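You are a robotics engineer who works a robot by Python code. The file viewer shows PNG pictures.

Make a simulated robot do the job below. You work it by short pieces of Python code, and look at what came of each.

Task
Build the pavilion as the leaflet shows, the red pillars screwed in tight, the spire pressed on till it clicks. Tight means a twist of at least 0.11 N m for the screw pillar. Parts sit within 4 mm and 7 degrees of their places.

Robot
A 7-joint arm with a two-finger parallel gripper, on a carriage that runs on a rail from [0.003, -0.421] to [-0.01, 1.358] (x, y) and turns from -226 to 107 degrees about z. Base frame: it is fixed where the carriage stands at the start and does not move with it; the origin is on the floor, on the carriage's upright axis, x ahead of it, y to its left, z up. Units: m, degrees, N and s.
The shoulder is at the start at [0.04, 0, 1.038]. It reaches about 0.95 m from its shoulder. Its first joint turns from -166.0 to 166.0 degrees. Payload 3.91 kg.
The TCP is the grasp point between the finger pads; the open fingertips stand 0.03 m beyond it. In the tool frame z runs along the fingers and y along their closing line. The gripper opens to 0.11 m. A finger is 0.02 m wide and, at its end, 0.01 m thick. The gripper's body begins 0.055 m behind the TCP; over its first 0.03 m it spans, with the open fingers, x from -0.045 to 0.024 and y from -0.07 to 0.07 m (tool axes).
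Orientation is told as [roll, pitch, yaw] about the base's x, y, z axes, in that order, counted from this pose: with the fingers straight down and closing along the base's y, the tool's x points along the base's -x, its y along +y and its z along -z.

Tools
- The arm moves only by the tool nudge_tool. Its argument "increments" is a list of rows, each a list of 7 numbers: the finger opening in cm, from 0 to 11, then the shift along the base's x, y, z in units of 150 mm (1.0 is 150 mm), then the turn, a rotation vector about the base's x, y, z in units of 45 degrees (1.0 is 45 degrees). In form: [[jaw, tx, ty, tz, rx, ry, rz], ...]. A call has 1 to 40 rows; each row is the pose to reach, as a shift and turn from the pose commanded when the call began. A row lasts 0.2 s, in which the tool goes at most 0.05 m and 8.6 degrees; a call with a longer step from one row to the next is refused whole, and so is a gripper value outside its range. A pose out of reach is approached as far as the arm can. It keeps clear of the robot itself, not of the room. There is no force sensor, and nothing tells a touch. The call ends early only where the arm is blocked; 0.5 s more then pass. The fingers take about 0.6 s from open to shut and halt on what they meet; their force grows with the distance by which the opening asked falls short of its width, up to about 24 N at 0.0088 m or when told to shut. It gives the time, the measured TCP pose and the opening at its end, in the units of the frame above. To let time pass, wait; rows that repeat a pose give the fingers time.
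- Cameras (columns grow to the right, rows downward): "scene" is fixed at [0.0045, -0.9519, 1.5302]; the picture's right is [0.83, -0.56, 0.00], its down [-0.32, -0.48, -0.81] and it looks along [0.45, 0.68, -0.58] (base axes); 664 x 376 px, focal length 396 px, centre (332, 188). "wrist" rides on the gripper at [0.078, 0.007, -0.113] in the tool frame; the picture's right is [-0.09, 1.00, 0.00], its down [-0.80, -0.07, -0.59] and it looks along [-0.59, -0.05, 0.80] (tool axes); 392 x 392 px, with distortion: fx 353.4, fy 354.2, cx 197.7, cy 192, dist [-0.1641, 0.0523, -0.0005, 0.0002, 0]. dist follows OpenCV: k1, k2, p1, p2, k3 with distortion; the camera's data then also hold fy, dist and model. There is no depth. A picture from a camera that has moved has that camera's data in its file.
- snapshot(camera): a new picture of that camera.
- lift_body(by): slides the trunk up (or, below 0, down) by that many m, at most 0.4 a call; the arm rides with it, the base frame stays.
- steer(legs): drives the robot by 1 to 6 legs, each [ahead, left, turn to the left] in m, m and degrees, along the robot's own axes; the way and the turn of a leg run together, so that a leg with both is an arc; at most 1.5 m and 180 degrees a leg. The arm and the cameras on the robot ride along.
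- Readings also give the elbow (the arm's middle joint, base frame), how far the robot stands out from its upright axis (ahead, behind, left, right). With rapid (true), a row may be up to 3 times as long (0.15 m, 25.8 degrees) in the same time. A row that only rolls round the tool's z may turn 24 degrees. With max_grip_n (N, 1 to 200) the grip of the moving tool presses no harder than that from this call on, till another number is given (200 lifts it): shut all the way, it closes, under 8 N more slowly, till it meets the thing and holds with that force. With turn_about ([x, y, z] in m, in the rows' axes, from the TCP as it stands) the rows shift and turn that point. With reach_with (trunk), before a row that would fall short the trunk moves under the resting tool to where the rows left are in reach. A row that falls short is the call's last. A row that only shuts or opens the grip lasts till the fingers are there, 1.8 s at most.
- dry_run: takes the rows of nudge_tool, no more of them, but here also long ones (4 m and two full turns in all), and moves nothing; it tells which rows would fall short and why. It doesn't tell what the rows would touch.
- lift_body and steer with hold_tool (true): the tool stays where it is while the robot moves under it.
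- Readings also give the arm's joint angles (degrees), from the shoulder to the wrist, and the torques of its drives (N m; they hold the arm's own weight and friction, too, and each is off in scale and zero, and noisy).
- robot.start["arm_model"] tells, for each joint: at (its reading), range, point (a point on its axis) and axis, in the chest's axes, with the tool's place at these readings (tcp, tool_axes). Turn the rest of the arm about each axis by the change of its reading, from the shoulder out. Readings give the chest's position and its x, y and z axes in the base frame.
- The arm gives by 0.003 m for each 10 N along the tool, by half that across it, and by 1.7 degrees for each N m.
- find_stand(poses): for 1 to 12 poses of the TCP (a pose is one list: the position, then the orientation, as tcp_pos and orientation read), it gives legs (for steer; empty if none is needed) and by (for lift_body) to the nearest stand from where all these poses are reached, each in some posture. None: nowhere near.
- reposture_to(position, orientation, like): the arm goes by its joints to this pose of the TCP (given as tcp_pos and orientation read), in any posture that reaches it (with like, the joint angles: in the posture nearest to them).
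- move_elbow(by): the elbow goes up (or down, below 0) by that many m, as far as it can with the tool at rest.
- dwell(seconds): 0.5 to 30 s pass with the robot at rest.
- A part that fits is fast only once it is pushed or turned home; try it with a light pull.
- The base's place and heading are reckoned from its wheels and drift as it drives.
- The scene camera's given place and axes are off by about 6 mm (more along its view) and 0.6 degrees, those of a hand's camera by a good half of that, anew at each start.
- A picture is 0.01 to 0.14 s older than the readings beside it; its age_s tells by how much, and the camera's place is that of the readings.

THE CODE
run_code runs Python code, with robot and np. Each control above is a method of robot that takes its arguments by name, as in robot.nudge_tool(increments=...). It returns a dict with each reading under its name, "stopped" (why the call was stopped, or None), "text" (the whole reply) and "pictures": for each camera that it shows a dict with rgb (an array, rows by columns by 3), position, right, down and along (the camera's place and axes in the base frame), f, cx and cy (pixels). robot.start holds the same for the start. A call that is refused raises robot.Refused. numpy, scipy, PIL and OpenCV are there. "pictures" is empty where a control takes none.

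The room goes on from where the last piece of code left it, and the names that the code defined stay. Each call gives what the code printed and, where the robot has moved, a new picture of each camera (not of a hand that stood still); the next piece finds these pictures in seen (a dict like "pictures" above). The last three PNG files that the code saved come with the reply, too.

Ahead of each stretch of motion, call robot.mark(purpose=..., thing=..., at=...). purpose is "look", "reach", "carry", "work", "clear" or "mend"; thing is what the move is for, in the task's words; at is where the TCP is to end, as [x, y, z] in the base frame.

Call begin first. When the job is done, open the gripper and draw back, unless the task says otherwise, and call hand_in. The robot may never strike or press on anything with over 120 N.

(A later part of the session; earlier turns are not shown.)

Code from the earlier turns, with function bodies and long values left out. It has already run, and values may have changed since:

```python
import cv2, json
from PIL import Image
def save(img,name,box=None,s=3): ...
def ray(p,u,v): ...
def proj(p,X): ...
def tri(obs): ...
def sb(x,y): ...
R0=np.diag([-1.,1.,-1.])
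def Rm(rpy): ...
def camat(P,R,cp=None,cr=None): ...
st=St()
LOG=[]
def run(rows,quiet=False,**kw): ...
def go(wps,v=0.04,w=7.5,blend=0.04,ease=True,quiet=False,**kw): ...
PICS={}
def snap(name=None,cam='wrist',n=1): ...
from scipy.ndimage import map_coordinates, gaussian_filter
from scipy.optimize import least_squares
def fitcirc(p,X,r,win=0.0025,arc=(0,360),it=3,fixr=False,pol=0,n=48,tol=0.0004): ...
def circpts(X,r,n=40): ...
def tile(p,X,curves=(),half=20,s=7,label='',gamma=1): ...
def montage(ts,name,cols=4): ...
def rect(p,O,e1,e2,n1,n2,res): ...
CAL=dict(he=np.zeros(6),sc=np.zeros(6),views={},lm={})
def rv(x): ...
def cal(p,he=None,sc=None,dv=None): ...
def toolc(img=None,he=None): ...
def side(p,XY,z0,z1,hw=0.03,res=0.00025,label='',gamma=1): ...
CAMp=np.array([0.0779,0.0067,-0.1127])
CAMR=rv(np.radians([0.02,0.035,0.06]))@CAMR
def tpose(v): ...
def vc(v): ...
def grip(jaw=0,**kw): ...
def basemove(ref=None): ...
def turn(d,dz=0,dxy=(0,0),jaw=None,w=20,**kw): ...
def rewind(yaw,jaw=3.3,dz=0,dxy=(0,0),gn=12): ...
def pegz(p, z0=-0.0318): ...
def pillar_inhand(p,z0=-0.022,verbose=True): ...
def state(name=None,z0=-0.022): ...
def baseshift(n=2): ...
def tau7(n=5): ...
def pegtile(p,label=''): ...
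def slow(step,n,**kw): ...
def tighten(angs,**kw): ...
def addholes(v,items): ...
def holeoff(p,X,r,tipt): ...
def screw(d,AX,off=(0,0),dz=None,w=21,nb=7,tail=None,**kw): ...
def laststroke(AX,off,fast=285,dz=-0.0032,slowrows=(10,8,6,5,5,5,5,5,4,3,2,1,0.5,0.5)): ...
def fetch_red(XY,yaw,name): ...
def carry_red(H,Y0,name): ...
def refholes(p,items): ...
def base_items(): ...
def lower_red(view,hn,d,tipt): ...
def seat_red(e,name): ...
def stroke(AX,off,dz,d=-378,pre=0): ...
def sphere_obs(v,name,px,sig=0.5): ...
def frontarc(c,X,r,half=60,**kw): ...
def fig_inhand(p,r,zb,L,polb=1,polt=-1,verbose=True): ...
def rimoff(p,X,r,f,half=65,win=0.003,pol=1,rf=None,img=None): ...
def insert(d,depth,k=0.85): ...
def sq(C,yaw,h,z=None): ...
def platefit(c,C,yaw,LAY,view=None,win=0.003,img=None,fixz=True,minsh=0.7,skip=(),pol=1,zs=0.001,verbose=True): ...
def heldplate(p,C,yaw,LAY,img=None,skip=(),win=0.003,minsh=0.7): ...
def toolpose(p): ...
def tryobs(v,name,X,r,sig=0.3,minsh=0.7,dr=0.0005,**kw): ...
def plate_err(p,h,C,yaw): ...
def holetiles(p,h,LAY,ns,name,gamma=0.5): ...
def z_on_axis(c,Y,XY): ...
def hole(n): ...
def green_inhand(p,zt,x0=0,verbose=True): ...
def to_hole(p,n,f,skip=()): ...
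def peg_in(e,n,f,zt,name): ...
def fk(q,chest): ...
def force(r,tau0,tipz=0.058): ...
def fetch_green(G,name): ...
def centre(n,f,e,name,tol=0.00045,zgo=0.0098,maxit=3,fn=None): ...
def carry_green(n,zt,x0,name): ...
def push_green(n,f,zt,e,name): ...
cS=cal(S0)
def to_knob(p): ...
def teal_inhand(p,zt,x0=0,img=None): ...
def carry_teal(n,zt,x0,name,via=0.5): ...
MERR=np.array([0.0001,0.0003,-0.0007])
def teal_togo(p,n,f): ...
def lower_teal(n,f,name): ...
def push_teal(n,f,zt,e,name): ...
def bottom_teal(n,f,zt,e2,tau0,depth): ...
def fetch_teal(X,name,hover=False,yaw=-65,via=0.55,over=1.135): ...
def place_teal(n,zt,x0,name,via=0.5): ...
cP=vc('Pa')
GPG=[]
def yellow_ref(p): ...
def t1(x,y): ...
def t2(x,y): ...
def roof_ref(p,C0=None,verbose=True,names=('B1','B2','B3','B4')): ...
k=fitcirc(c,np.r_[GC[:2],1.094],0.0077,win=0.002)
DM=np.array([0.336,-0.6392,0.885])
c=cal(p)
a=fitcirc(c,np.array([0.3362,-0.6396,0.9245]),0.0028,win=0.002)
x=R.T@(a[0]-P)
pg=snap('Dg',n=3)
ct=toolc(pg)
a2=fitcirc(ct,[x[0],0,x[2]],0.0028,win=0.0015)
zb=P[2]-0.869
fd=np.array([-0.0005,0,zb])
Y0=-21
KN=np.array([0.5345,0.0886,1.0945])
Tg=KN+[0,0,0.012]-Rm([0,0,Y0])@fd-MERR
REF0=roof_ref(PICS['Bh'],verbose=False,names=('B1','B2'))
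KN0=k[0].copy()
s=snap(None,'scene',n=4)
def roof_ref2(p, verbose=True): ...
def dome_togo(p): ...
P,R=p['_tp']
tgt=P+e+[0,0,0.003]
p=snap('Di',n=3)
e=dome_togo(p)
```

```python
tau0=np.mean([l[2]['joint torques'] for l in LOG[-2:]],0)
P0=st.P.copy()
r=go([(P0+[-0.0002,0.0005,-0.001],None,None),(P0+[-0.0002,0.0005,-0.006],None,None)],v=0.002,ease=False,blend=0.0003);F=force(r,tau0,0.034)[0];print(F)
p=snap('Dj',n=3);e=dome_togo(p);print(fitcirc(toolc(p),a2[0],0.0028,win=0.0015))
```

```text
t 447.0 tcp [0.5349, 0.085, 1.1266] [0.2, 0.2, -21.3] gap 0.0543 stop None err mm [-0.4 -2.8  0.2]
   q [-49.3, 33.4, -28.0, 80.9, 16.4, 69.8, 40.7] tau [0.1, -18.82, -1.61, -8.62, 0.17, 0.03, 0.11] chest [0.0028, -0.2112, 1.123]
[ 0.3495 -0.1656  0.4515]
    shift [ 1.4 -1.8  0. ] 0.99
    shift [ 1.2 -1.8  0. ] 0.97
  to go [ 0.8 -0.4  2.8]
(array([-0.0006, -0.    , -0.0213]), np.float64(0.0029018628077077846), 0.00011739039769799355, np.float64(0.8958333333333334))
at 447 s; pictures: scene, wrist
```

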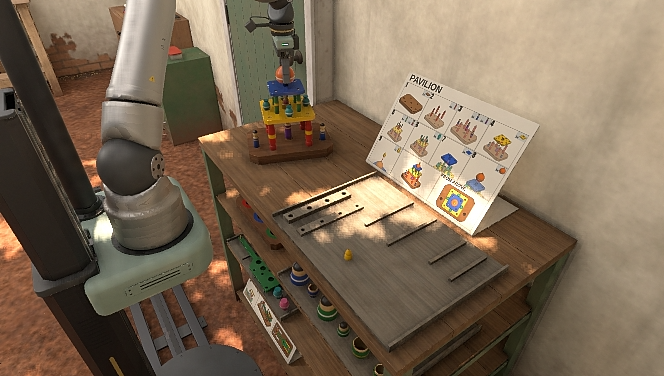

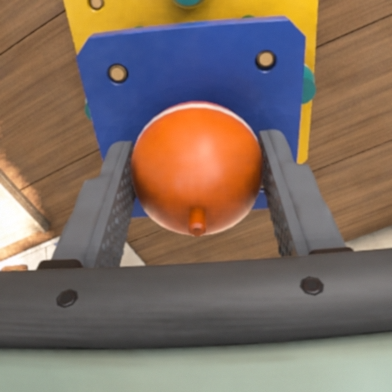

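```python
r=go([(st.P+[0.0003,-0.0002,-0.008],None,None)],v=0.004);F=force(r,tau0,0.034)[0];print(F)
p=snap('Dk',n=2);e=dome_togo(p)
if F[2]<2.5:
    r=go([(st.P+[e[0]*0.3,e[1]*0.3,-(0.0192-e[2])-0.0006],None,None)],v=0.004);F=force(r,tau0,0.034)[0];print(F)
    p=snap('Dl',n=2);e=dome_togo(p)
print(fitcirc(toolc(p),a2[0],0.0028,win=0.0015))
s=snap(None,'scene',n=4);save(s['rgb'],'a.png',(255,50,325,125),12)
```

```text
t 448.5 tcp [0.5355, 0.0872, 1.1174] [0.2, 0.2, -21.3] gap 0.0543 stop None err mm [-0.1 -0.4 -1. ]
   q [-49.2, 33.8, -27.7, 81.4, 16.5, 68.9, 40.6] tau [-0.05, -19.4, -2.1, -7.93, 0.16, -0.11, 0.11] chest [0.0028, -0.2111, 1.123]
[-0.0722 -0.1743  0.6734]
    shift [ 1.  -0.8  0. ] 0.99
    shift [ 0.8 -1.   0. ] 0.98
  to go [ 0.7 -0.4 11. ]
t 450.0 tcp [0.537, 0.0872, 1.1092] [0.3, 0.4, -21.1] gap 0.0543 stop None err mm [ 1.2 -0.2 -0.4]
   q [-49.0, 34.4, -27.5, 81.9, 16.7, 67.9, 40.5] tau [-0.66, -18.76, -2.09, -6.73, 0.05, -0.3, 0.03] chest [0.0026, -0.2112, 1.1231]
[-0.6571 -0.2139  3.0082]
    shift [ 2.  -0.4  0. ] 0.99
    shift [ 1.8 -0.8  0. ] 0.98
  to go [ 0.5 -0.3 19.7]
(array([-0.0006, -0.    , -0.0213]), np.float64(0.0029135525488621426), 0.0001277485960167802, np.float64(0.9375))
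at 450 s; pictures: scene, wrist, a.png
```

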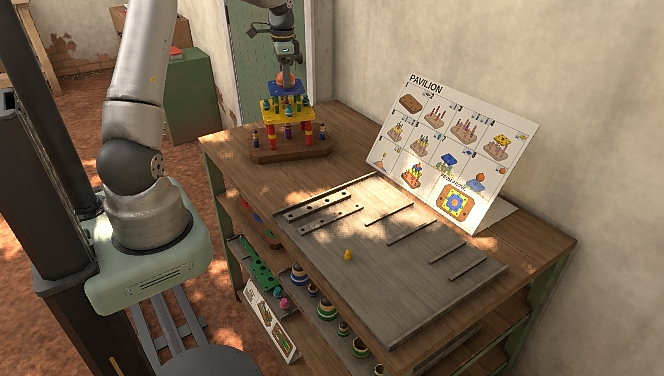

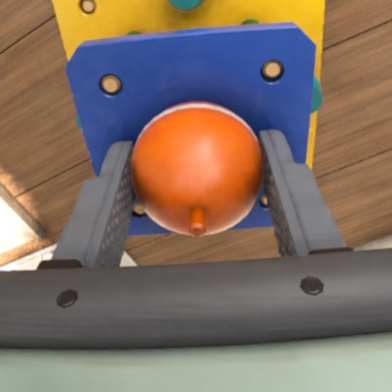

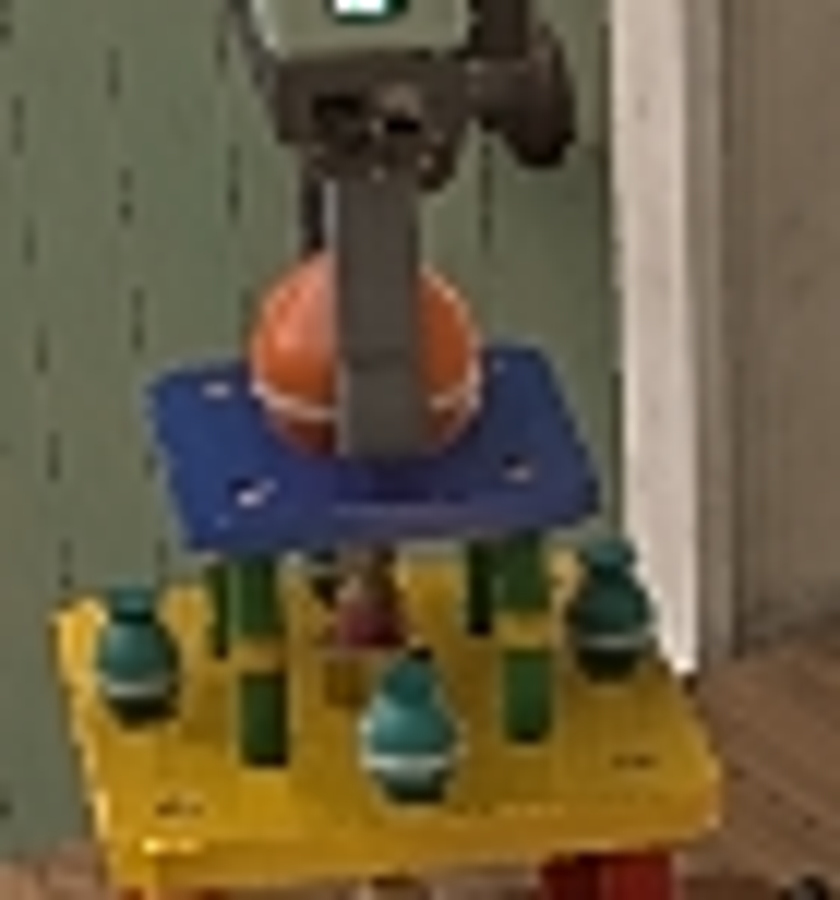

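```python
robot.mark(purpose='clear',thing='orange dome',at=list(st.P+[0,0,0.07]))
run([np.r_[st.P+[-0.0012,0.0004,0.0005],st.rpy,7.0]]*2,quiet=True)
p=snap('Dm',n=3);print(roof_ref2(p));c=cal(p);pinw=fitcirc(c,np.r_[0.5345,0.0885,1.0753+0.0555],0.0028,win=0.0025);print(pinw)
obs=[(cP,1003/3-.5,352/3-.5),(cS,*sb(473,577)[1:])];print('spire tip',tri(obs))
SP=np.array([0.3925,-0.4431,0.869])
for v in ['Pa','Pb','Bl2a']:
    cc=vc(v);a=frontarc(cc,SP+[0,0,0.003],0.009,win=0.004,half=70);print(v,a)
T=np.r_[SP[:2],0.901]
robot.mark(purpose='reach',thing='yellow spire',at=list(T))
go([(st.P+[0,0,0.075],None,7),([0.48,-0.12,1.16],None,5.5),(np.r_[T[:2],1.02],None,4),(np.r_[T[:2],0.945],None,3.8)],blend=0.03)
p=snap('Sa',n=3);c=cal(p)
montage([tile(c,SP+[0,0,0.012],[circpts(SP,0.009,24)],half=30,s=9),cv2.resize(side(c,SP,0.85,0.91,hw=0.03),(540,540)),cv2.resize(side(vc('Pb'),SP,0.85,0.91,hw=0.03),(540,540))],'a.png')
```

```text
shift [-0.2  0.4  0. ] 0.98
    shift [0.  0.4 0. ] 0.98
[-0.0001  0.0004  0.    ]
(array([0.5355, 0.0879, 1.1308]), np.float64(0.0019149857145127267), 0.0001864841698003899, np.float64(0.6666666666666666))
spire tip (array([ 0.3923, -0.4455,  0.8974]), [0.00180145061428282, 0.0018014506142828284])
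Pa (array([ 0.3919, -0.444 ,  0.872 ]), 0.009, 0.0001357236839203839, np.float64(0.7708333333333334))
Pb (array([ 0.3922, -0.4455,  0.872 ]), 0.009, 0.000143143404125755, np.float64(0.8125))
Bl2a (array([ 0.3914, -0.4443,  0.872 ]), 0.009, 6.732752328867221e-05, np.float64(0.6666666666666666))
t 454.9 tcp [0.3915, -0.4435, 0.9452] [0.1, 0.4, -20.9] gap 0.0393 stop None err mm [-1.  -0.4  0.2]
   q [5.7, 31.6, -33.1, 122.6, 30.5, 34.4, -39.8] tau [-0.3, -16.12, -1.94, -4.69, 0.17, -0.08, 0.09] chest [0.0029, -0.2112, 1.123]
at 455 s; pictures: scene, wrist, a.png
```

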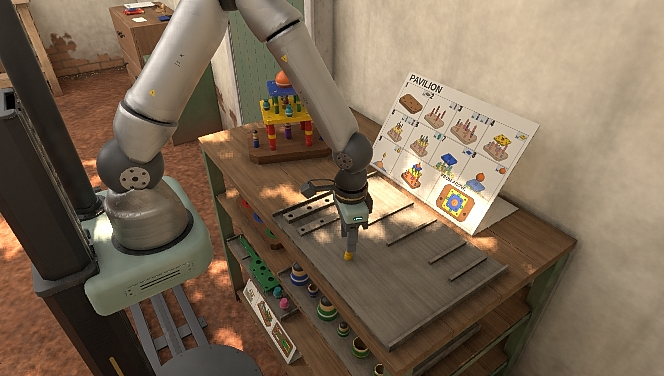

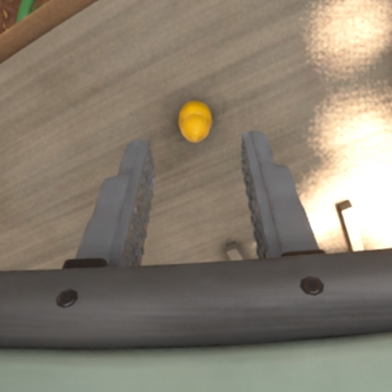

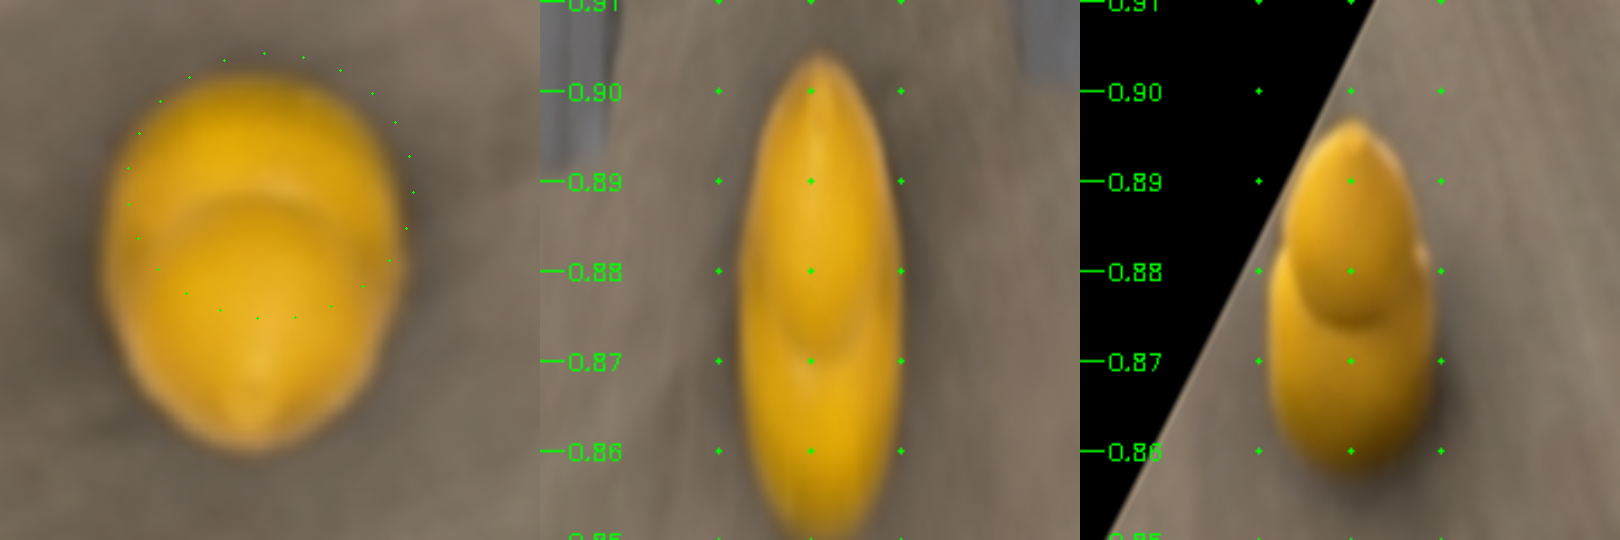

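```python
from skimage import measure as _m
```

```text
Traceback (most recent call last):
  File "code131", line 2, in <module>
    from skimage import measure as _m
ModuleNotFoundError: No module named 'skimage'
at 455 s; pictures: none, as the robot has not moved
```

```python
def ycontour(c,X,half=34,s=6,frac=0.5):
    u,v=proj(c,X)[0];M=np.array([[s,0,-(u-half)*s],[0,s,-(v-half)*s]],float)
    im=cv2.warpAffine(c['rgb'].astype(np.float32),M,(2*half*s,2*half*s),flags=cv2.INTER_CUBIC)
    y=(im[...,1]-im[...,2])/(im.sum(2)/3+25)
    fg=np.percentile(y[half*s-20:half*s+20,half*s-20:half*s+20],40);bg=np.median(y[[0,-1]])
    m=(y>bg+frac*(fg-bg)).astype(np.uint8);n,lab=cv2.connectedComponents(m);m=(lab==lab[half*s,half*s]).astype(np.uint8)
    cn=max(cv2.findContours(m,cv2.RETR_EXTERNAL,cv2.CHAIN_APPROX_NONE)[0],key=len)[:,0,:].astype(float)
    cn=cn[::max(1,len(cn)//50)];return cn/s+[u-half,v-half]
ZS=np.array([0,0.002,0.005,0.008,0.012,0.0145,0.017,0.020,0.023,0.026]);zz=np.linspace(0,0.026,105)
def sil_res(c,cn,XY,z0,rs):
    D=np.array([ray(c,*q)[1] for q in cn]);o=c['position']
    t=((z0+zz)[None,:]-o[2])/D[:,2:3];px=o[0]+t*D[:,0:1]-XY[0];py=o[1]+t*D[:,1:2]-XY[1]
    return (np.hypot(px,py)-np.interp(zz,ZS,rs)).min(1)
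SV={v:(vc(v),None) for v in ['Sa','Pa','Pb','Bl2a']}
for v in SV: SV[v]=(SV[v][0],ycontour(SV[v][0],np.array([0.392,-0.4445,0.880])))
def spire_fit():
    vs=list(SV);r0=np.array([8,8.7,9,9,8,6.5,7,6,4,1.])*1e-3
    def f(x):
        out=[sil_res(SV[v][0],SV[v][1],x[:2]+x[12+2*i:14+2*i],0.869,x[2:12])/0.0003 for i,v in enumerate(vs)]
        return np.concatenate(out+[x[12:]/0.0002,(x[2:12]-r0)/0.001])
    s=least_squares(f,np.r_[0.392,-0.4445,r0,np.zeros(2*len(vs))],x_scale=1e-3,loss='soft_l1')
    print(s.x[:2],np.round(s.x[2:12]*1e3,1),{v:np.round(s.x[12+2*i:14+2*i]*1e3,2).tolist() for i,v in enumerate(vs)},np.std(s.fun));return s.x
sx=spire_fit()
ts=[]
for i,v in enumerate(SV):
    c_=SV[v][0];XY=sx[:2]+sx[12+2*i:14+2*i];ts.append(tile(c_,np.r_[XY,0.88],[circpts(np.r_[XY,0.869+z],r,30) for z,r in zip(ZS,sx[2:12])],half=28,s=7,label=v))
montage(ts,'a.png')
```

```text
[ 0.3919 -0.4442] [7.2 8.6 8.6 8.8 8.  6.5 7.1 6.1 4.6 1. ] {'Sa': [0.51, -0.09], 'Pa': [-0.11, 0.2], 'Pb': [0.08, -0.37], 'Bl2a': [-0.26, 0.14]} 0.8876267525982744
at 455 s; pictures: a.png
```

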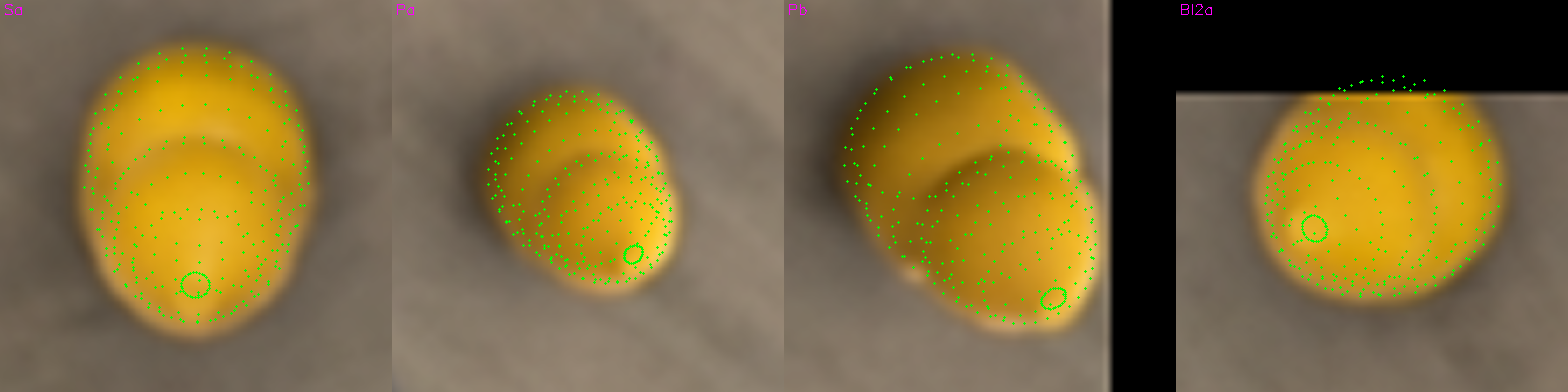

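```python
go([([0.3921,-0.4444,0.9015],None,3.4)],v=0.02)
p=snap('Sb',n=4);c=cal(p);P,R=p['_tp']
ZS=np.array([0,0.002,0.005,0.008,0.012,0.0145,0.017,0.020,0.024,0.028]);zz=np.linspace(0,0.028,113)
SV={v:(vc(v),None) for v in ['Sa','Pa','Pb','Bl2a','Sb']}
for v in SV:
    cn=ycontour(SV[v][0],np.array([0.392,-0.4445,0.881]),frac=0.27,half=40);cn=cn[(cn[:,0]<389)&(cn[:,1]>2)];SV[v]=(SV[v][0],cn)
sx=spire_fit();ts=[]
for i,v in enumerate(SV):
    c_=SV[v][0];XY=sx[:2]+sx[12+2*i:14+2*i];t=tile(c_,np.r_[XY,0.882],[circpts(np.r_[XY,0.869+z],r,24) for z,r in zip(ZS,sx[2:12])],half=36,s=5,label=v);ts.append(t)
montage(ts,'a.png',5)
XY=sx[:2]+sx[20:22];fs=R.T@(np.r_[XY,0.869]-P);print(P,fs,R.T@(np.r_[sx[:2],0.869]-P))
```

```text
t 456.4 tcp [0.3891, -0.4444, 0.9021] [-0.1, 0.0, -21.0] gap 0.0346 stop None err mm [-3.   0.   0.6]
   q [10.6, 36.4, -27.5, 123.0, 35.3, 28.3, -44.3] tau [-0.42, -16.93, -2.1, -4.24, 0.08, 0.06, 0.07] chest [0.0029, -0.2111, 1.123]
[ 0.3921 -0.4439] [8.6 9.4 9.1 9.5 8.5 6.5 7.7 6.7 4.3 0.9] {'Sa': [0.7, -0.56], 'Pa': [-0.11, 0.34], 'Pb': [0.07, -0.02], 'Bl2a': [-0.08, -0.19], 'Sb': [-0.11, 0.36]} 0.6967326877869208
[ 0.3893 -0.4441  0.9013] [-0.0023  0.0015  0.0323] [-0.0025  0.0012  0.0323]
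at 456 s; pictures: scene, wrist, a.png
```

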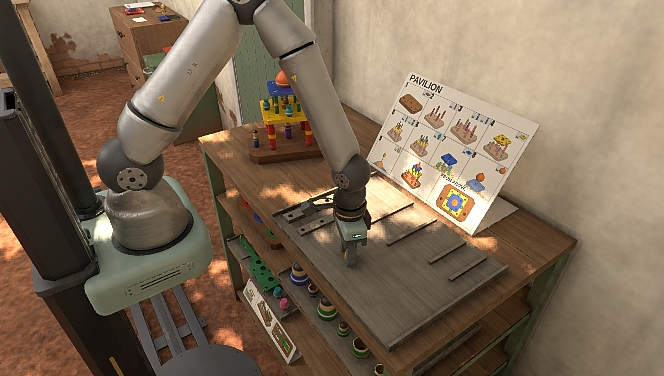

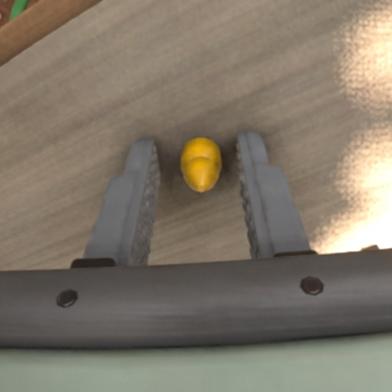

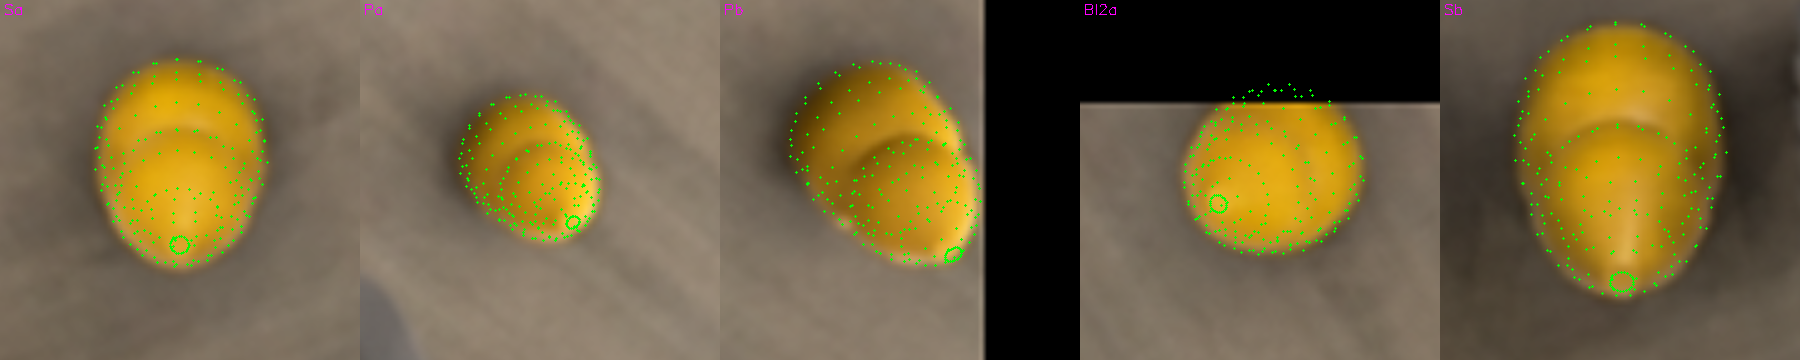

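```python
go([(st.P+[0.0006,0.0002,-0.0013],None,2.6)],v=0.001,ease=False)
p=snap('Sc',n=4);c=cal(p);P,R=p['_tp']
def spire_in(p,zb,x0=(0,0),img=None,fitz=False):
    ch=camat([0,0,0],R0,CAMp+CAL['he'][:3],rv(CAL['he'][3:])@CAMR);ch['rgb']=p['rgb']
    cn=ycontour(ch,np.array([-x0[0],x0[1],-zb+0.012]),frac=0.27,half=40)
    s=least_squares(lambda x:sil_res(ch,cn,x,-zb,sx[2:12])/0.0003,[-x0[0],x0[1]],x_scale=1e-3,loss='cauchy')
    if img: montage([tile(ch,np.r_[s.x,-zb+0.012],[circpts(np.r_[s.x,-zb+z],r,24) for z,r in zip(ZS,sx[2:12])],half=40,s=7)],img)
    print('  spire in hand',np.round([-s.x[0]*1e3,s.x[1]*1e3],2),'rms',round(float(np.std(s.fun)),2));return np.array([-s.x[0],s.x[1],zb])
zs_=P[2]-0.869;print(zs_,R.T@(np.r_[sx[:2],0.869]-P));f1=spire_in(p,zs_)
assert np.abs(f1[:2]).max()<0.003
grip(0,max_grip_n=200)
pg=snap('Sg',n=4);f2=spire_in(pg,zs_,f1[:2],'a.png')
```

```text
t 457.4 tcp [0.391, -0.4436, 0.9003] [-0.1, 0.0, -21.0] gap 0.0257 stop None err mm [-1.7  0.6  0.1]
   q [10.4, 36.6, -27.4, 122.8, 35.3, 28.4, -44.1] tau [-0.35, -16.99, -2.02, -4.22, 0.1, -0.07, 0.16] chest [0.0028, -0.2111, 1.123]
0.03158717026511537 [-0.0009 -0.0004  0.0316]
  spire in hand [-0.81 -0.43] rms 0.68
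t 458.0 tcp [0.3911, -0.4437, 0.9003] [-0.1, 0.0, -21.0] gap 0.0169 stop None err mm [-1.6  0.5  0.1]
   q [10.4, 36.6, -27.4, 122.8, 35.3, 28.4, -44.0] tau [0.0, -16.53, -1.74, -4.39, 0.13, -0.04, 0.09] chest [0.0028, -0.2111, 1.123]
  spire in hand [-1.29 -0.07] rms 1.58
at 458 s; pictures: scene, wrist, a.png
```

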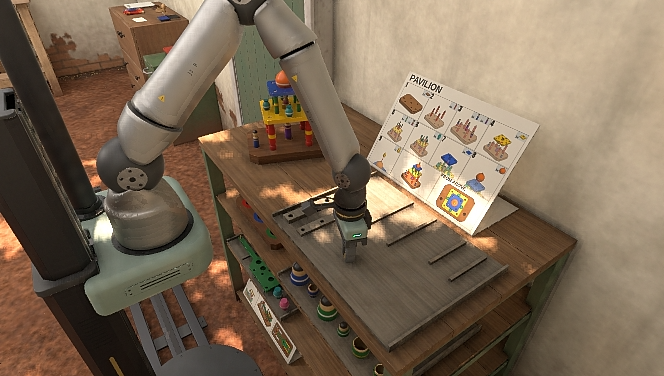

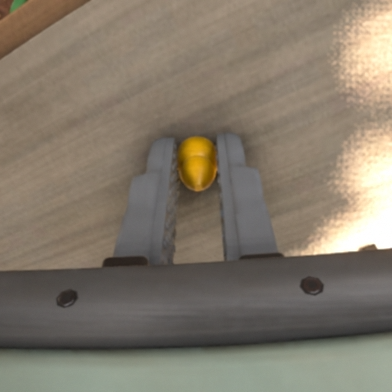

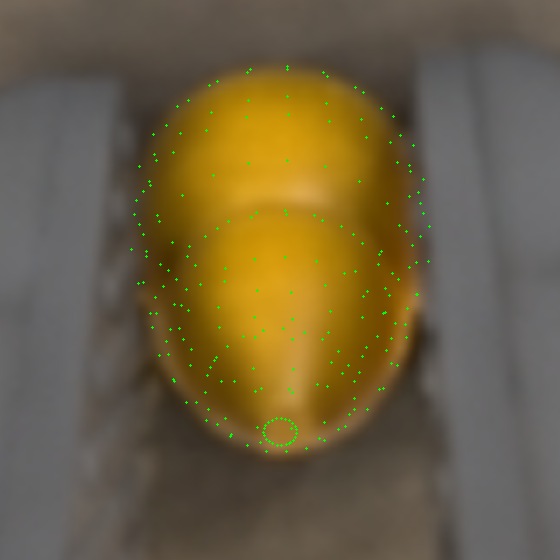

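```python
fs=np.array([-0.0009,0,zs_]);Y0=-21
PIN=np.array([0.5345,0.0885,1.1308])
Tg=PIN+[0,0,0.026]-Rm([0,0,Y0])@fs-MERR
robot.mark(purpose='carry',thing='yellow spire',at=list(Tg-[0,0,0.027]))
go([(st.P+[0,0,0.12],None,None),([0.485,-0.10,1.215],None,None),(np.r_[Tg[:2],1.215],None,None),(Tg,None,None)],blend=0.03,v=0.04)
p=snap('Sh',n=4);c=cal(p);P,R=p['_tp'];print(roof_ref2(p))
a=fitcirc(c,PIN,0.00285,win=0.002);print(a)
montage([tile(c,PIN,[circpts(a[0],a[1],12)],half=30,s=10),tile(c,PIN,half=75,s=4)],'a.png')
print('to go',(a[0]-P-R@fs)*1e3)
```

```text
t 462.7 tcp [0.5337, 0.0909, 1.1883] [0.0, 0.3, -21.0] gap 0.0169 stop None err mm [ 0.1  2.4 -0.8]
   q [-49.1, 31.5, -28.3, 73.4, 14.8, 78.9, 42.4] tau [-0.18, -19.7, -1.81, -7.86, 0.05, -0.05, 0.14] chest [0.0027, -0.2111, 1.123]
    shift [-0.6 -0.6  0. ] 0.97
    shift [-0.6 -0.8  0. ] 0.98
[-0.0006 -0.0007  0.    ]
(array([0.5339, 0.0876, 1.1308]), np.float64(0.002823812691913936), 0.00012697721165009173, np.float64(0.7708333333333334))
to go [ -0.3346  -2.2318 -26.1567]
at 463 s; pictures: scene, wrist, a.png
```

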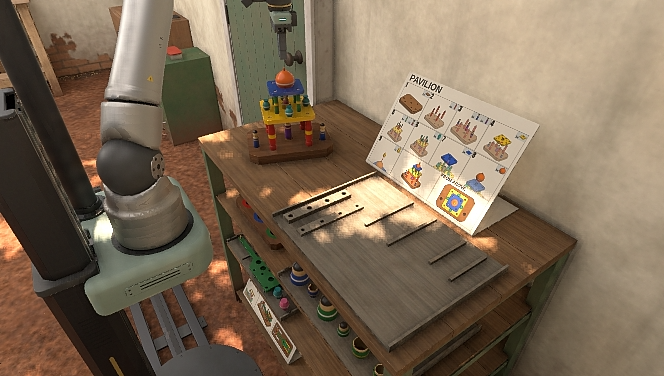

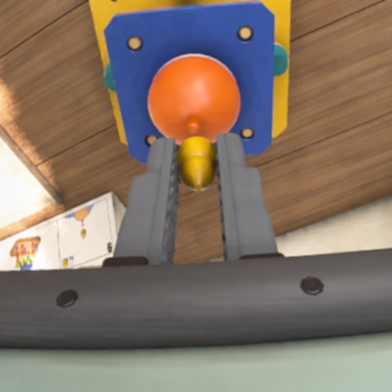

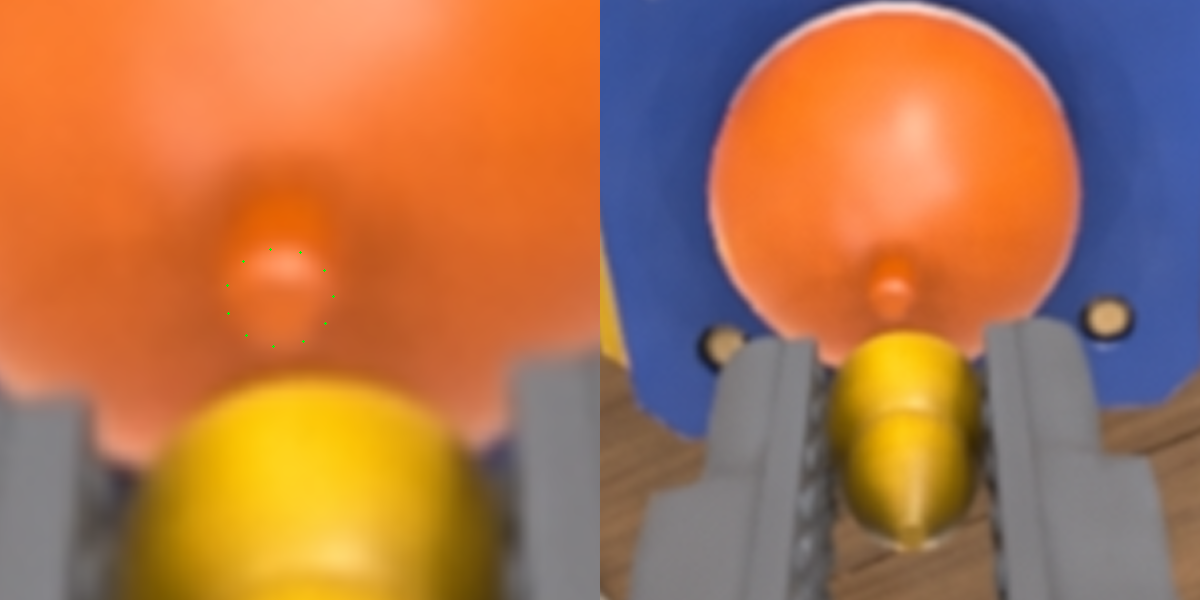

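```python
PINr=np.array([0.5346,0.0882,1.1312])
def spire_togo(p):
    d=roof_ref2(p,False);P,R=p['_tp'];e=PINr+d-(P+R@fs);print('  to go',np.round(e*1e3,1),'z',round(P[2],4));return e
e=spire_togo(p)
tgt=P+e+[0,0,0.003];tgt[:2]=0.7*tgt[:2]+0.3*(st.P+e)[:2]+[0,0.0003]
go([(tgt-MERR*[0.5,0.5,1],None,None)],v=0.008)
p=snap('Si',n=3);e=spire_togo(p)
```

```text
to go [ -0.2  -2.3 -25.8] z 1.1885
t 464.0 tcp [0.5342, 0.0886, 1.1661] [0.0, 0.3, -21.0] gap 0.0169 stop None err mm [ 0.9  1.1 -0.4]
   q [-49.1, 31.6, -28.0, 76.8, 14.9, 75.4, 41.8] tau [-0.27, -18.52, -1.87, -7.86, 0.14, -0.1, 0.06] chest [0.0029, -0.2111, 1.123]
  to go [ 0.6  1.5 -3. ] z 1.1658
at 464 s; pictures: scene, wrist
```

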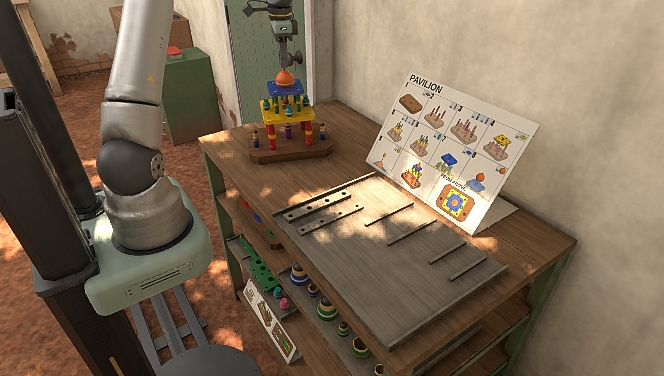

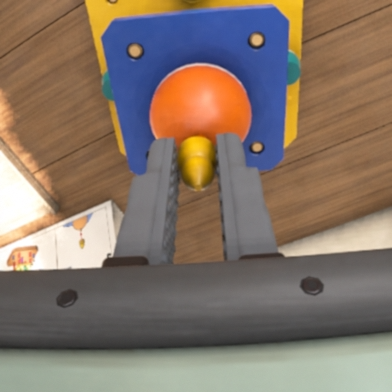

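```python
go([(st.P+[e[0]*0.6,e[1]*0.65,-0.0012],None,None)],v=0.0005,ease=False)
p=snap('Sj',n=3);e=spire_togo(p)
```

```text
t 465.0 tcp [0.5337, 0.0885, 1.1649] [-0.1, 0.3, -21.0] gap 0.0169 stop None err mm [ 0.1  0.  -0.4]
   q [-49.1, 32.0, -27.9, 76.7, 15.0, 75.2, 41.9] tau [0.01, -19.14, -1.88, -8.07, 0.11, -0.15, 0.07] chest [0.0029, -0.2111, 1.123]
  to go [ 0.1  0.1 -1.7] z 1.1645
at 465 s; pictures: scene, wrist
```

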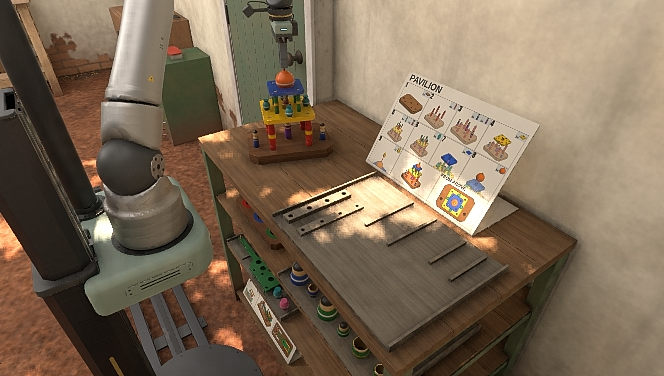

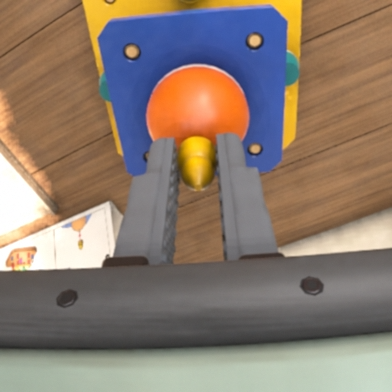

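```python
robot.mark(purpose='work',thing='yellow spire',at=list(st.P-[0,0,0.011]))
tau0=np.mean([l[2]['joint torques'] for l in LOG[-3:]],0)
def spire_shift(p,ref='Sj'):
    a=PICS[ref]['rgb'].astype(np.float32);b=p['rgb'].astype(np.float32)
    up=lambda x:cv2.resize(cv2.cvtColor(x,cv2.COLOR_RGB2GRAY),None,fx=5,fy=5,interpolation=cv2.INTER_CUBIC)
    T=up(a[146:184,188:208]);S=up(b[134:198,183:213]);m=cv2.matchTemplate(S,T,cv2.TM_CCOEFF_NORMED);j,i=np.unravel_index(m.argmax(),m.shape)
    return (i-25)/5,(j-60)/5,round(float(m.max()),2)
r=go([(st.P+[0,0,-0.0055],None,None)],v=0.0015,ease=False);F=force(r,tau0,0.032)[0];print(F)
p=snap('Sk',n=3);e=spire_togo(p);print(spire_shift(p))
```

```text
t 466.1 tcp [0.5335, 0.0878, 1.1598] [0.0, 0.3, -21.0] gap 0.0169 stop None err mm [-0.1 -0.7  0. ]
   q [-49.1, 31.9, -27.8, 77.3, 15.0, 74.6, 41.8] tau [-0.2, -18.33, -1.44, -7.56, 0.15, -0.05, 0.03] chest [0.0028, -0.2112, 1.123]
[ 0.2615 -0.1555  1.2992]
  to go [-0.1  0.4  2.6] z 1.1601
(np.float64(0.0), np.float64(0.0), 1.0)
at 466 s; pictures: scene, wrist
```

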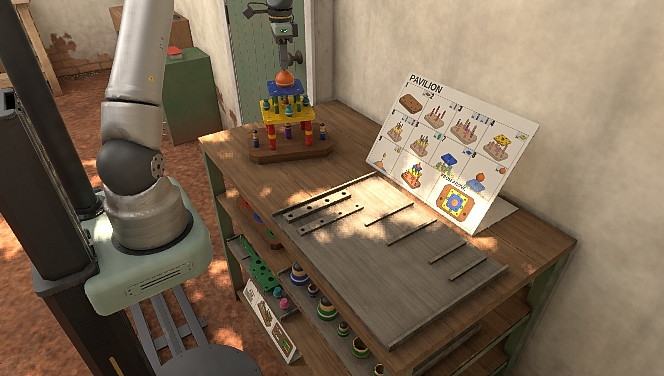

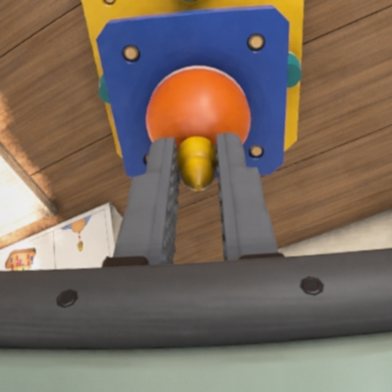

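```python
def press(dz,name=None):
    r=go([(st.P+[0,0,dz],None,None)],v=0.0015,ease=False,quiet=True);F=force(r,tau0,0.032)[0]
    p=snap(name,n=2);print('cmd z %.4f read %.4f'%(st.P[2],r['tcp_pos'][2]),'q2 q4',r['joint angles'][1],r['joint angles'][3],'F',np.round(F,1),'slip px',spire_shift(p));e=spire_togo(p);return F,e
for i in range(3):
    F,e=press(-0.003,'Sp%d'%i)
    if F[2]>17: break
```

```text
cmd z 1.1568 read 1.1565 q2 q4 32.0 77.8 F [ 0.3  0.1 -0.7] slip px (np.float64(0.2), np.float64(0.0), 1.0)
  to go [ 0.6 -0.2  6.4] z 1.1564
cmd z 1.1538 read 1.1534 q2 q4 32.2 78.0 F [ 0.8 -0.1 -0.3] slip px (np.float64(0.0), np.float64(0.0), 1.0)
  to go [ 0.1 -0.   9.9] z 1.1529
cmd z 1.1508 read 1.1532 q2 q4 32.3 77.9 F [-0.5 -0.3  2.8] slip px (np.float64(-0.2), np.float64(0.2), 1.0)
  to go [ 0.  -0.2 10.1] z 1.1527
at 469 s; pictures: scene, wrist
```

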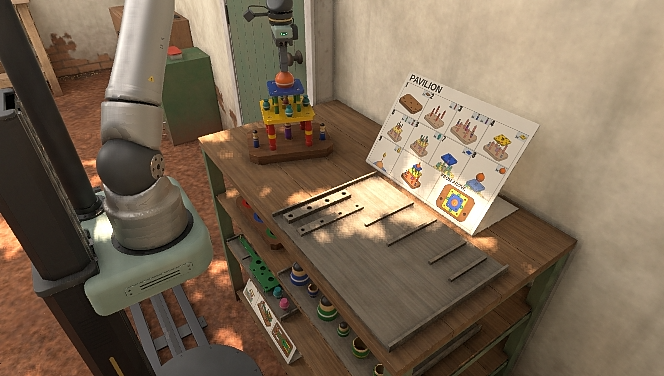

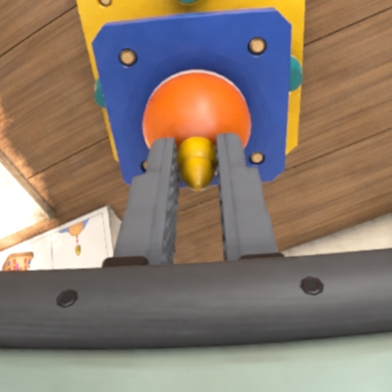

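```python
for i in range(3):
    F,e=press(-0.002,'Sq%d'%i)
    if F[2]>17: break
s=snap(None,'scene',n=4);save(s['rgb'],'a.png',(255,50,325,125),12)
```

```text
cmd z 1.1488 read 1.1530 q2 q4 32.3 78.0 F [-0.6 -0.2  7.7] slip px (np.float64(-0.2), np.float64(0.2), 1.0)
  to go [ 0.1  0.1 10.6] z 1.1522
cmd z 1.1468 read 1.1519 q2 q4 32.3 78.1 F [-0.4 -0.4 12.5] slip px (np.float64(-0.4), np.float64(1.0), 0.99)
  to go [-0.1  0.2 12. ] z 1.1508
cmd z 1.1448 read 1.1509 q2 q4 32.2 78.4 F [ 0.4 -0.1 13.1] slip px (np.float64(-0.2), np.float64(2.8), 0.99)
  to go [-0.1  0.3 13.4] z 1.1493
at 470 s; pictures: scene, wrist, a.png
```

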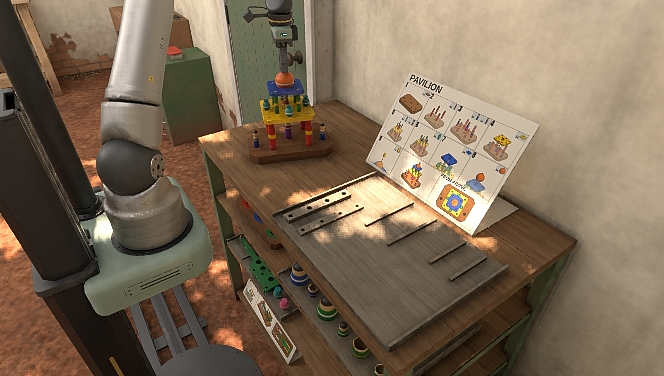

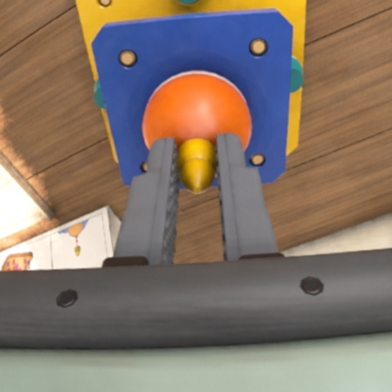

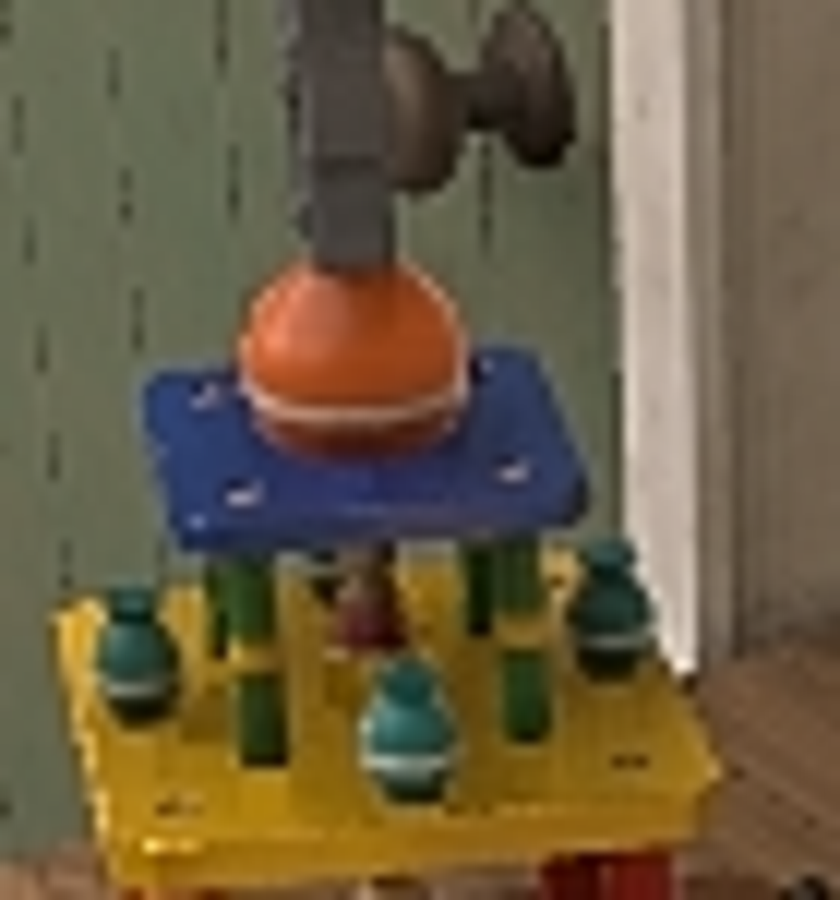

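```python
s0=snap('Sp_before','scene',n=6);pb=snap('Sr0',n=3)
r=go([(np.r_[st.P[:2],1.1545],None,None)],v=0.0025,ease=False);print(force(r,tau0,0.032)[0])
p=snap('Sr1',n=3);print(spire_shift(p));s1=snap(None,'scene',n=6)
def dome_shift(pa,pb_):
    up=lambda x:cv2.resize(x[...,0].astype(np.float32)-x[...,2],None,fx=5,fy=5,interpolation=cv2.INTER_CUBIC)
    T=up(pa['rgb'][62:100,150:245]);S=up(pb_['rgb'][50:112,144:251]);m=cv2.matchTemplate(S,T,cv2.TM_CCOEFF_NORMED);j,i=np.unravel_index(m.argmax(),m.shape)
    T=up(pa['rgb'][45:70,115:140]);S=up(pb_['rgb'][33:82,109:146]);m2=cv2.matchTemplate(S,T,cv2.TM_CCOEFF_NORMED);j2,i2=np.unravel_index(m2.argmax(),m2.shape)
    print('dome px',(i-30)/5,(j-60)/5,'roof peg px',(i2-30)/5,(j2-60)/5)
dome_shift(pb,p)
Image.fromarray(np.hstack([cv2.resize(q['rgb'][60:105,265:310],None,fx=14,fy=14,interpolation=cv2.INTER_CUBIC) for q in (s0,s1)])).save('a.png')
```

```text
t 471.5 tcp [0.535, 0.0882, 1.1537] [-0.2, 0.3, -21.1] gap 0.0167 stop None err mm [ 1.4 -0.3 -0.8]
   q [-49.0, 32.2, -27.5, 78.0, 15.0, 73.6, 41.8] tau [0.19, -19.73, -1.83, -8.62, 0.06, 0.02, 0.12] chest [0.0015, -0.2107, 1.123]
[ 0.3173  0.3399 -1.5943]
(np.float64(-0.2), np.float64(3.2), 0.99)
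dome px 0.0 0.2 roof peg px 0.8 -0.4
at 472 s; pictures: scene, wrist, a.png
```

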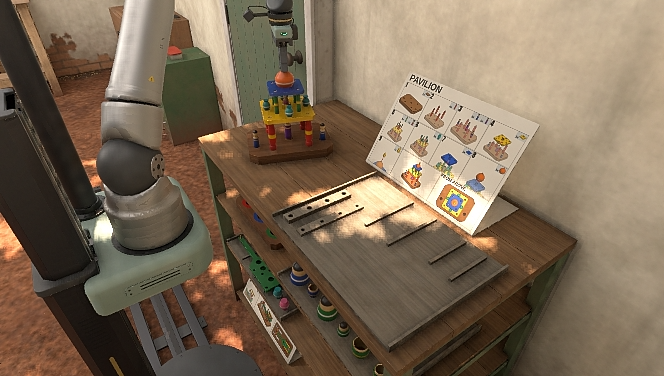

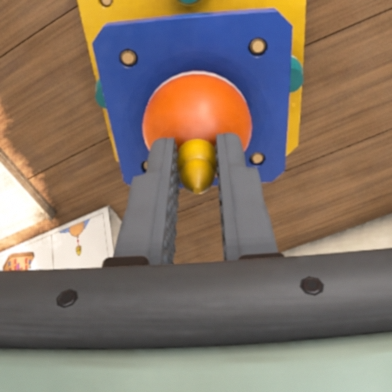

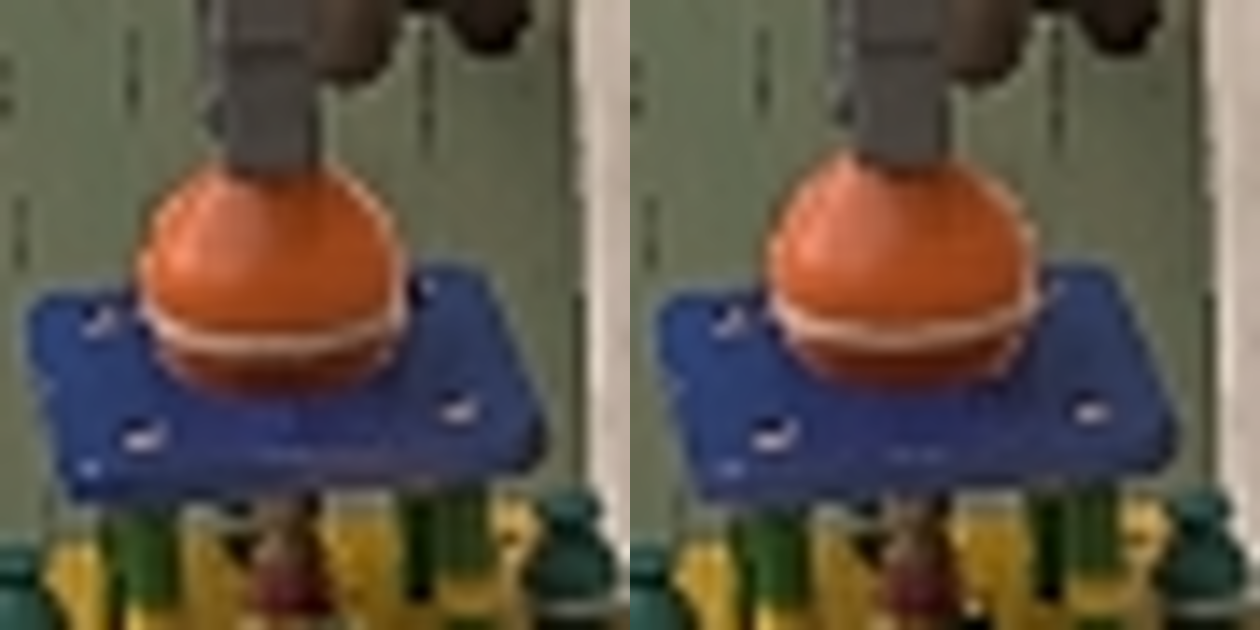

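```python
def dome_intool(p):
    c=toolc(p);cal(p);P,R=p['_tp'];X=R.T@(np.r_[0.5345,0.0883,1.0753+0.017]-P)
    img=p['rgb'].astype(float);g=(img[...,0]-img[...,2])/(img.sum(2)/3+30)
    th=np.radians(np.linspace(-110,110,60));D=np.stack([np.cos(th),np.sin(th),0*th],-1);s=np.linspace(0.024,0.034,101)
    uv=proj(c,(X+D[:,None,:]*s[None,:,None]).reshape(-1,3)).reshape(60,101,2)
    I=map_coordinates(img[...,0],[uv[...,1],uv[...,0]],order=3);G=-np.gradient(gaussian_filter(I,(0,3)),axis=1);j=G.argmax(1);E=uv[np.arange(60),j]
    Dr=np.array([ray(c,*q)[1] for q in E]);o=c['position']
    def f(x):
        t=(x[2]-o[2])/Dr[:,2];return (np.hypot(o[0]+t*Dr[:,0]-x[0],o[1]+t*Dr[:,1]-x[1])-0.0288)/1e-4
    return least_squares(f,X,x_scale=1e-3,loss='cauchy').x
for v in ['Sj','Sk','Sp0','Sp1','Sp2','Sq0','Sq1','Sq2','Sr0','Sr1']:
    p=PICS[v];d=dome_intool(p);sh=spire_shift(p)[1]*0.78
    print(v,np.round(d*1e3,2),'slip mm %.2f'%sh,'dome ring below spire foot %.2f'%(d[2]*1e3-zs_*1e3+sh),'tcp z',round(p['_tp'][0][2],4))
```

```text
Sj [-2.96  0.03 79.37] slip mm 0.00 dome ring below spire foot 47.79 tcp z 1.1645
Sk [-2.93  0.32 75.94] slip mm 0.00 dome ring below spire foot 44.35 tcp z 1.1601
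Sp0 [-1.06 -0.3  64.96] slip mm 0.00 dome ring below spire foot 33.37 tcp z 1.1564
Sp1 [-2.66 -0.22 68.67] slip mm 0.00 dome ring below spire foot 37.08 tcp z 1.1529
Sp2 [-2.44 -0.5  67.57] slip mm 0.16 dome ring below spire foot 36.13 tcp z 1.1527
Sq0 [-2.5  -0.4  67.55] slip mm 0.16 dome ring below spire foot 36.11 tcp z 1.1522
Sq1 [-2.45 -0.36 67.01] slip mm 0.78 dome ring below spire foot 36.20 tcp z 1.1508
Sq2 [-0.63 -0.38 59.39] slip mm 2.18 dome ring below spire foot 29.99 tcp z 1.1493
Sr0 [-1.89 -0.32 57.07] slip mm 2.18 dome ring below spire foot 27.67 tcp z 1.1493
Sr1 [-2.51 -0.26 65.46] slip mm 2.50 dome ring below spire foot 36.37 tcp z 1.1535
at 472 s; pictures: none, as the robot has not moved
```

```python
def ringfit(p,X,R_=0.0288):
    c=toolc(p);img=p['rgb'].astype(float)
    th=np.radians(np.linspace(-70,70,50));D=np.stack([np.cos(th),np.sin(th),0*th],-1);s=np.linspace(0.023,0.033,101)
    uv=proj(c,(X+D[:,None,:]*s[None,:,None]).reshape(-1,3)).reshape(50,101,2)
    I=map_coordinates(img[...,2]/(img.sum(2)/3+20),[uv[...,1],uv[...,0]],order=3);I=gaussian_filter(I,(0,2));G=np.gradient(I,axis=1)
    j=np.array([np.argmax(g[:np.argmax(i>0.75) +6]) if (i>0.75).any() else 0 for g,i in zip(G,I)]);return uv[np.arange(50),j]
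p=PICS['Db'];c=toolc(p);P,R=p['_tp']
tipx=fitcirc(c,[-0.0004,0,-0.0213],0.00285,win=0.001)[0]
for z in (-0.0135,-0.012,-0.0105):
    b=fitcirc(c,[tipx[0],tipx[1],z],0.00285,arc=(-65,65),fixr=True,win=0.0015);print(z,b,z_on_axis(c,b[0],tipx))
ts=[tile(c,tipx+[0,0,0.005],[circpts(tipx,0.00285,16)]+[circpts(tipx+[0,0,d],0.00285,16) for d in (0.008,0.010)],half=24,s=12),tile(c,tipx+[0,0,0.005],half=24,s=12)]
montage(ts,'a.png')
# white band (inner edge) and pin tip on one axis: in the held picture, and in the pressed pictures
def band(p,X,fix=None):
    E=ringfit(p,X);c=toolc(p);Dr=np.array([ray(c,*q)[1] for q in E]);o=c['position']
    def res(x,y,z,r):
        t=(z-o[2])/Dr[:,2];return (np.hypot(o[0]+t*Dr[:,0]-x,o[1]+t*Dr[:,1]-y)-r)/1e-4
    return res
rs=band(PICS['Dh'],np.array([-0.0005,0,0.018]));s=least_squares(lambda q:rs(-0.0005,0,q[0],q[1]),[0.018,0.028],x_scale=1e-3,loss='cauchy');print('held: band z,r',s.x,np.std(s.fun));zb_,rb_=s.x
for v in ['Sj','Sk','Sp0','Sp1','Sp2','Sq0','Sq1','Sr0','Sr1']:
    p=PICS[v];P,R=p['_tp'];X=R.T@(np.r_[0.5345,0.0883,1.0753+0.0342-zb_]-P);rs=band(p,X)
    s=least_squares(lambda q:rs(-0.0009,q[0],q[1],rb_),[0,X[2]],x_scale=1e-3,loss='cauchy');sh=spire_shift(p)[1]*0.78e-3
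    print(v,'pin edge inside spire by %.1f mm'%(((zs_-sh)-(s.x[1]-zb_-0.0213))*1e3),round(float(np.median(np.abs(s.fun))),1))
```

```text
-0.0135 (array([-0.0003,  0.0001, -0.0135]), 0.00285, 0.00013753665947397755, np.float64(0.8333333333333334)) [-0.0004  0.0001 -0.0134]
-0.012 (array([-0.0015, -0.    , -0.012 ]), 0.00285, 0.00012679121714217199, np.float64(0.8333333333333334)) [-0.0004  0.0001 -0.0134]
-0.0105 (array([ 0.0001, -0.0001, -0.0105]), 0.00285, 0.00014868665986835576, np.float64(0.6458333333333334)) [-0.0003 -0.0001 -0.01  ]
held: band z,r [0.0169 0.0274] 2.7662440464905456
Sj pin edge inside spire by -1.6 mm 0.3
Sk pin edge inside spire by 1.6 mm 0.5
Sp0 pin edge inside spire by 5.8 mm 0.4
Sp1 pin edge inside spire by 7.7 mm 0.4
Sp2 pin edge inside spire by 7.9 mm 0.5
Sq0 pin edge inside spire by 8.0 mm 0.4
Sq1 pin edge inside spire by 7.9 mm 0.5
Sr0 pin edge inside spire by 7.7 mm 0.6
Sr1 pin edge inside spire by 7.8 mm 0.5
at 472 s; pictures: a.png
```

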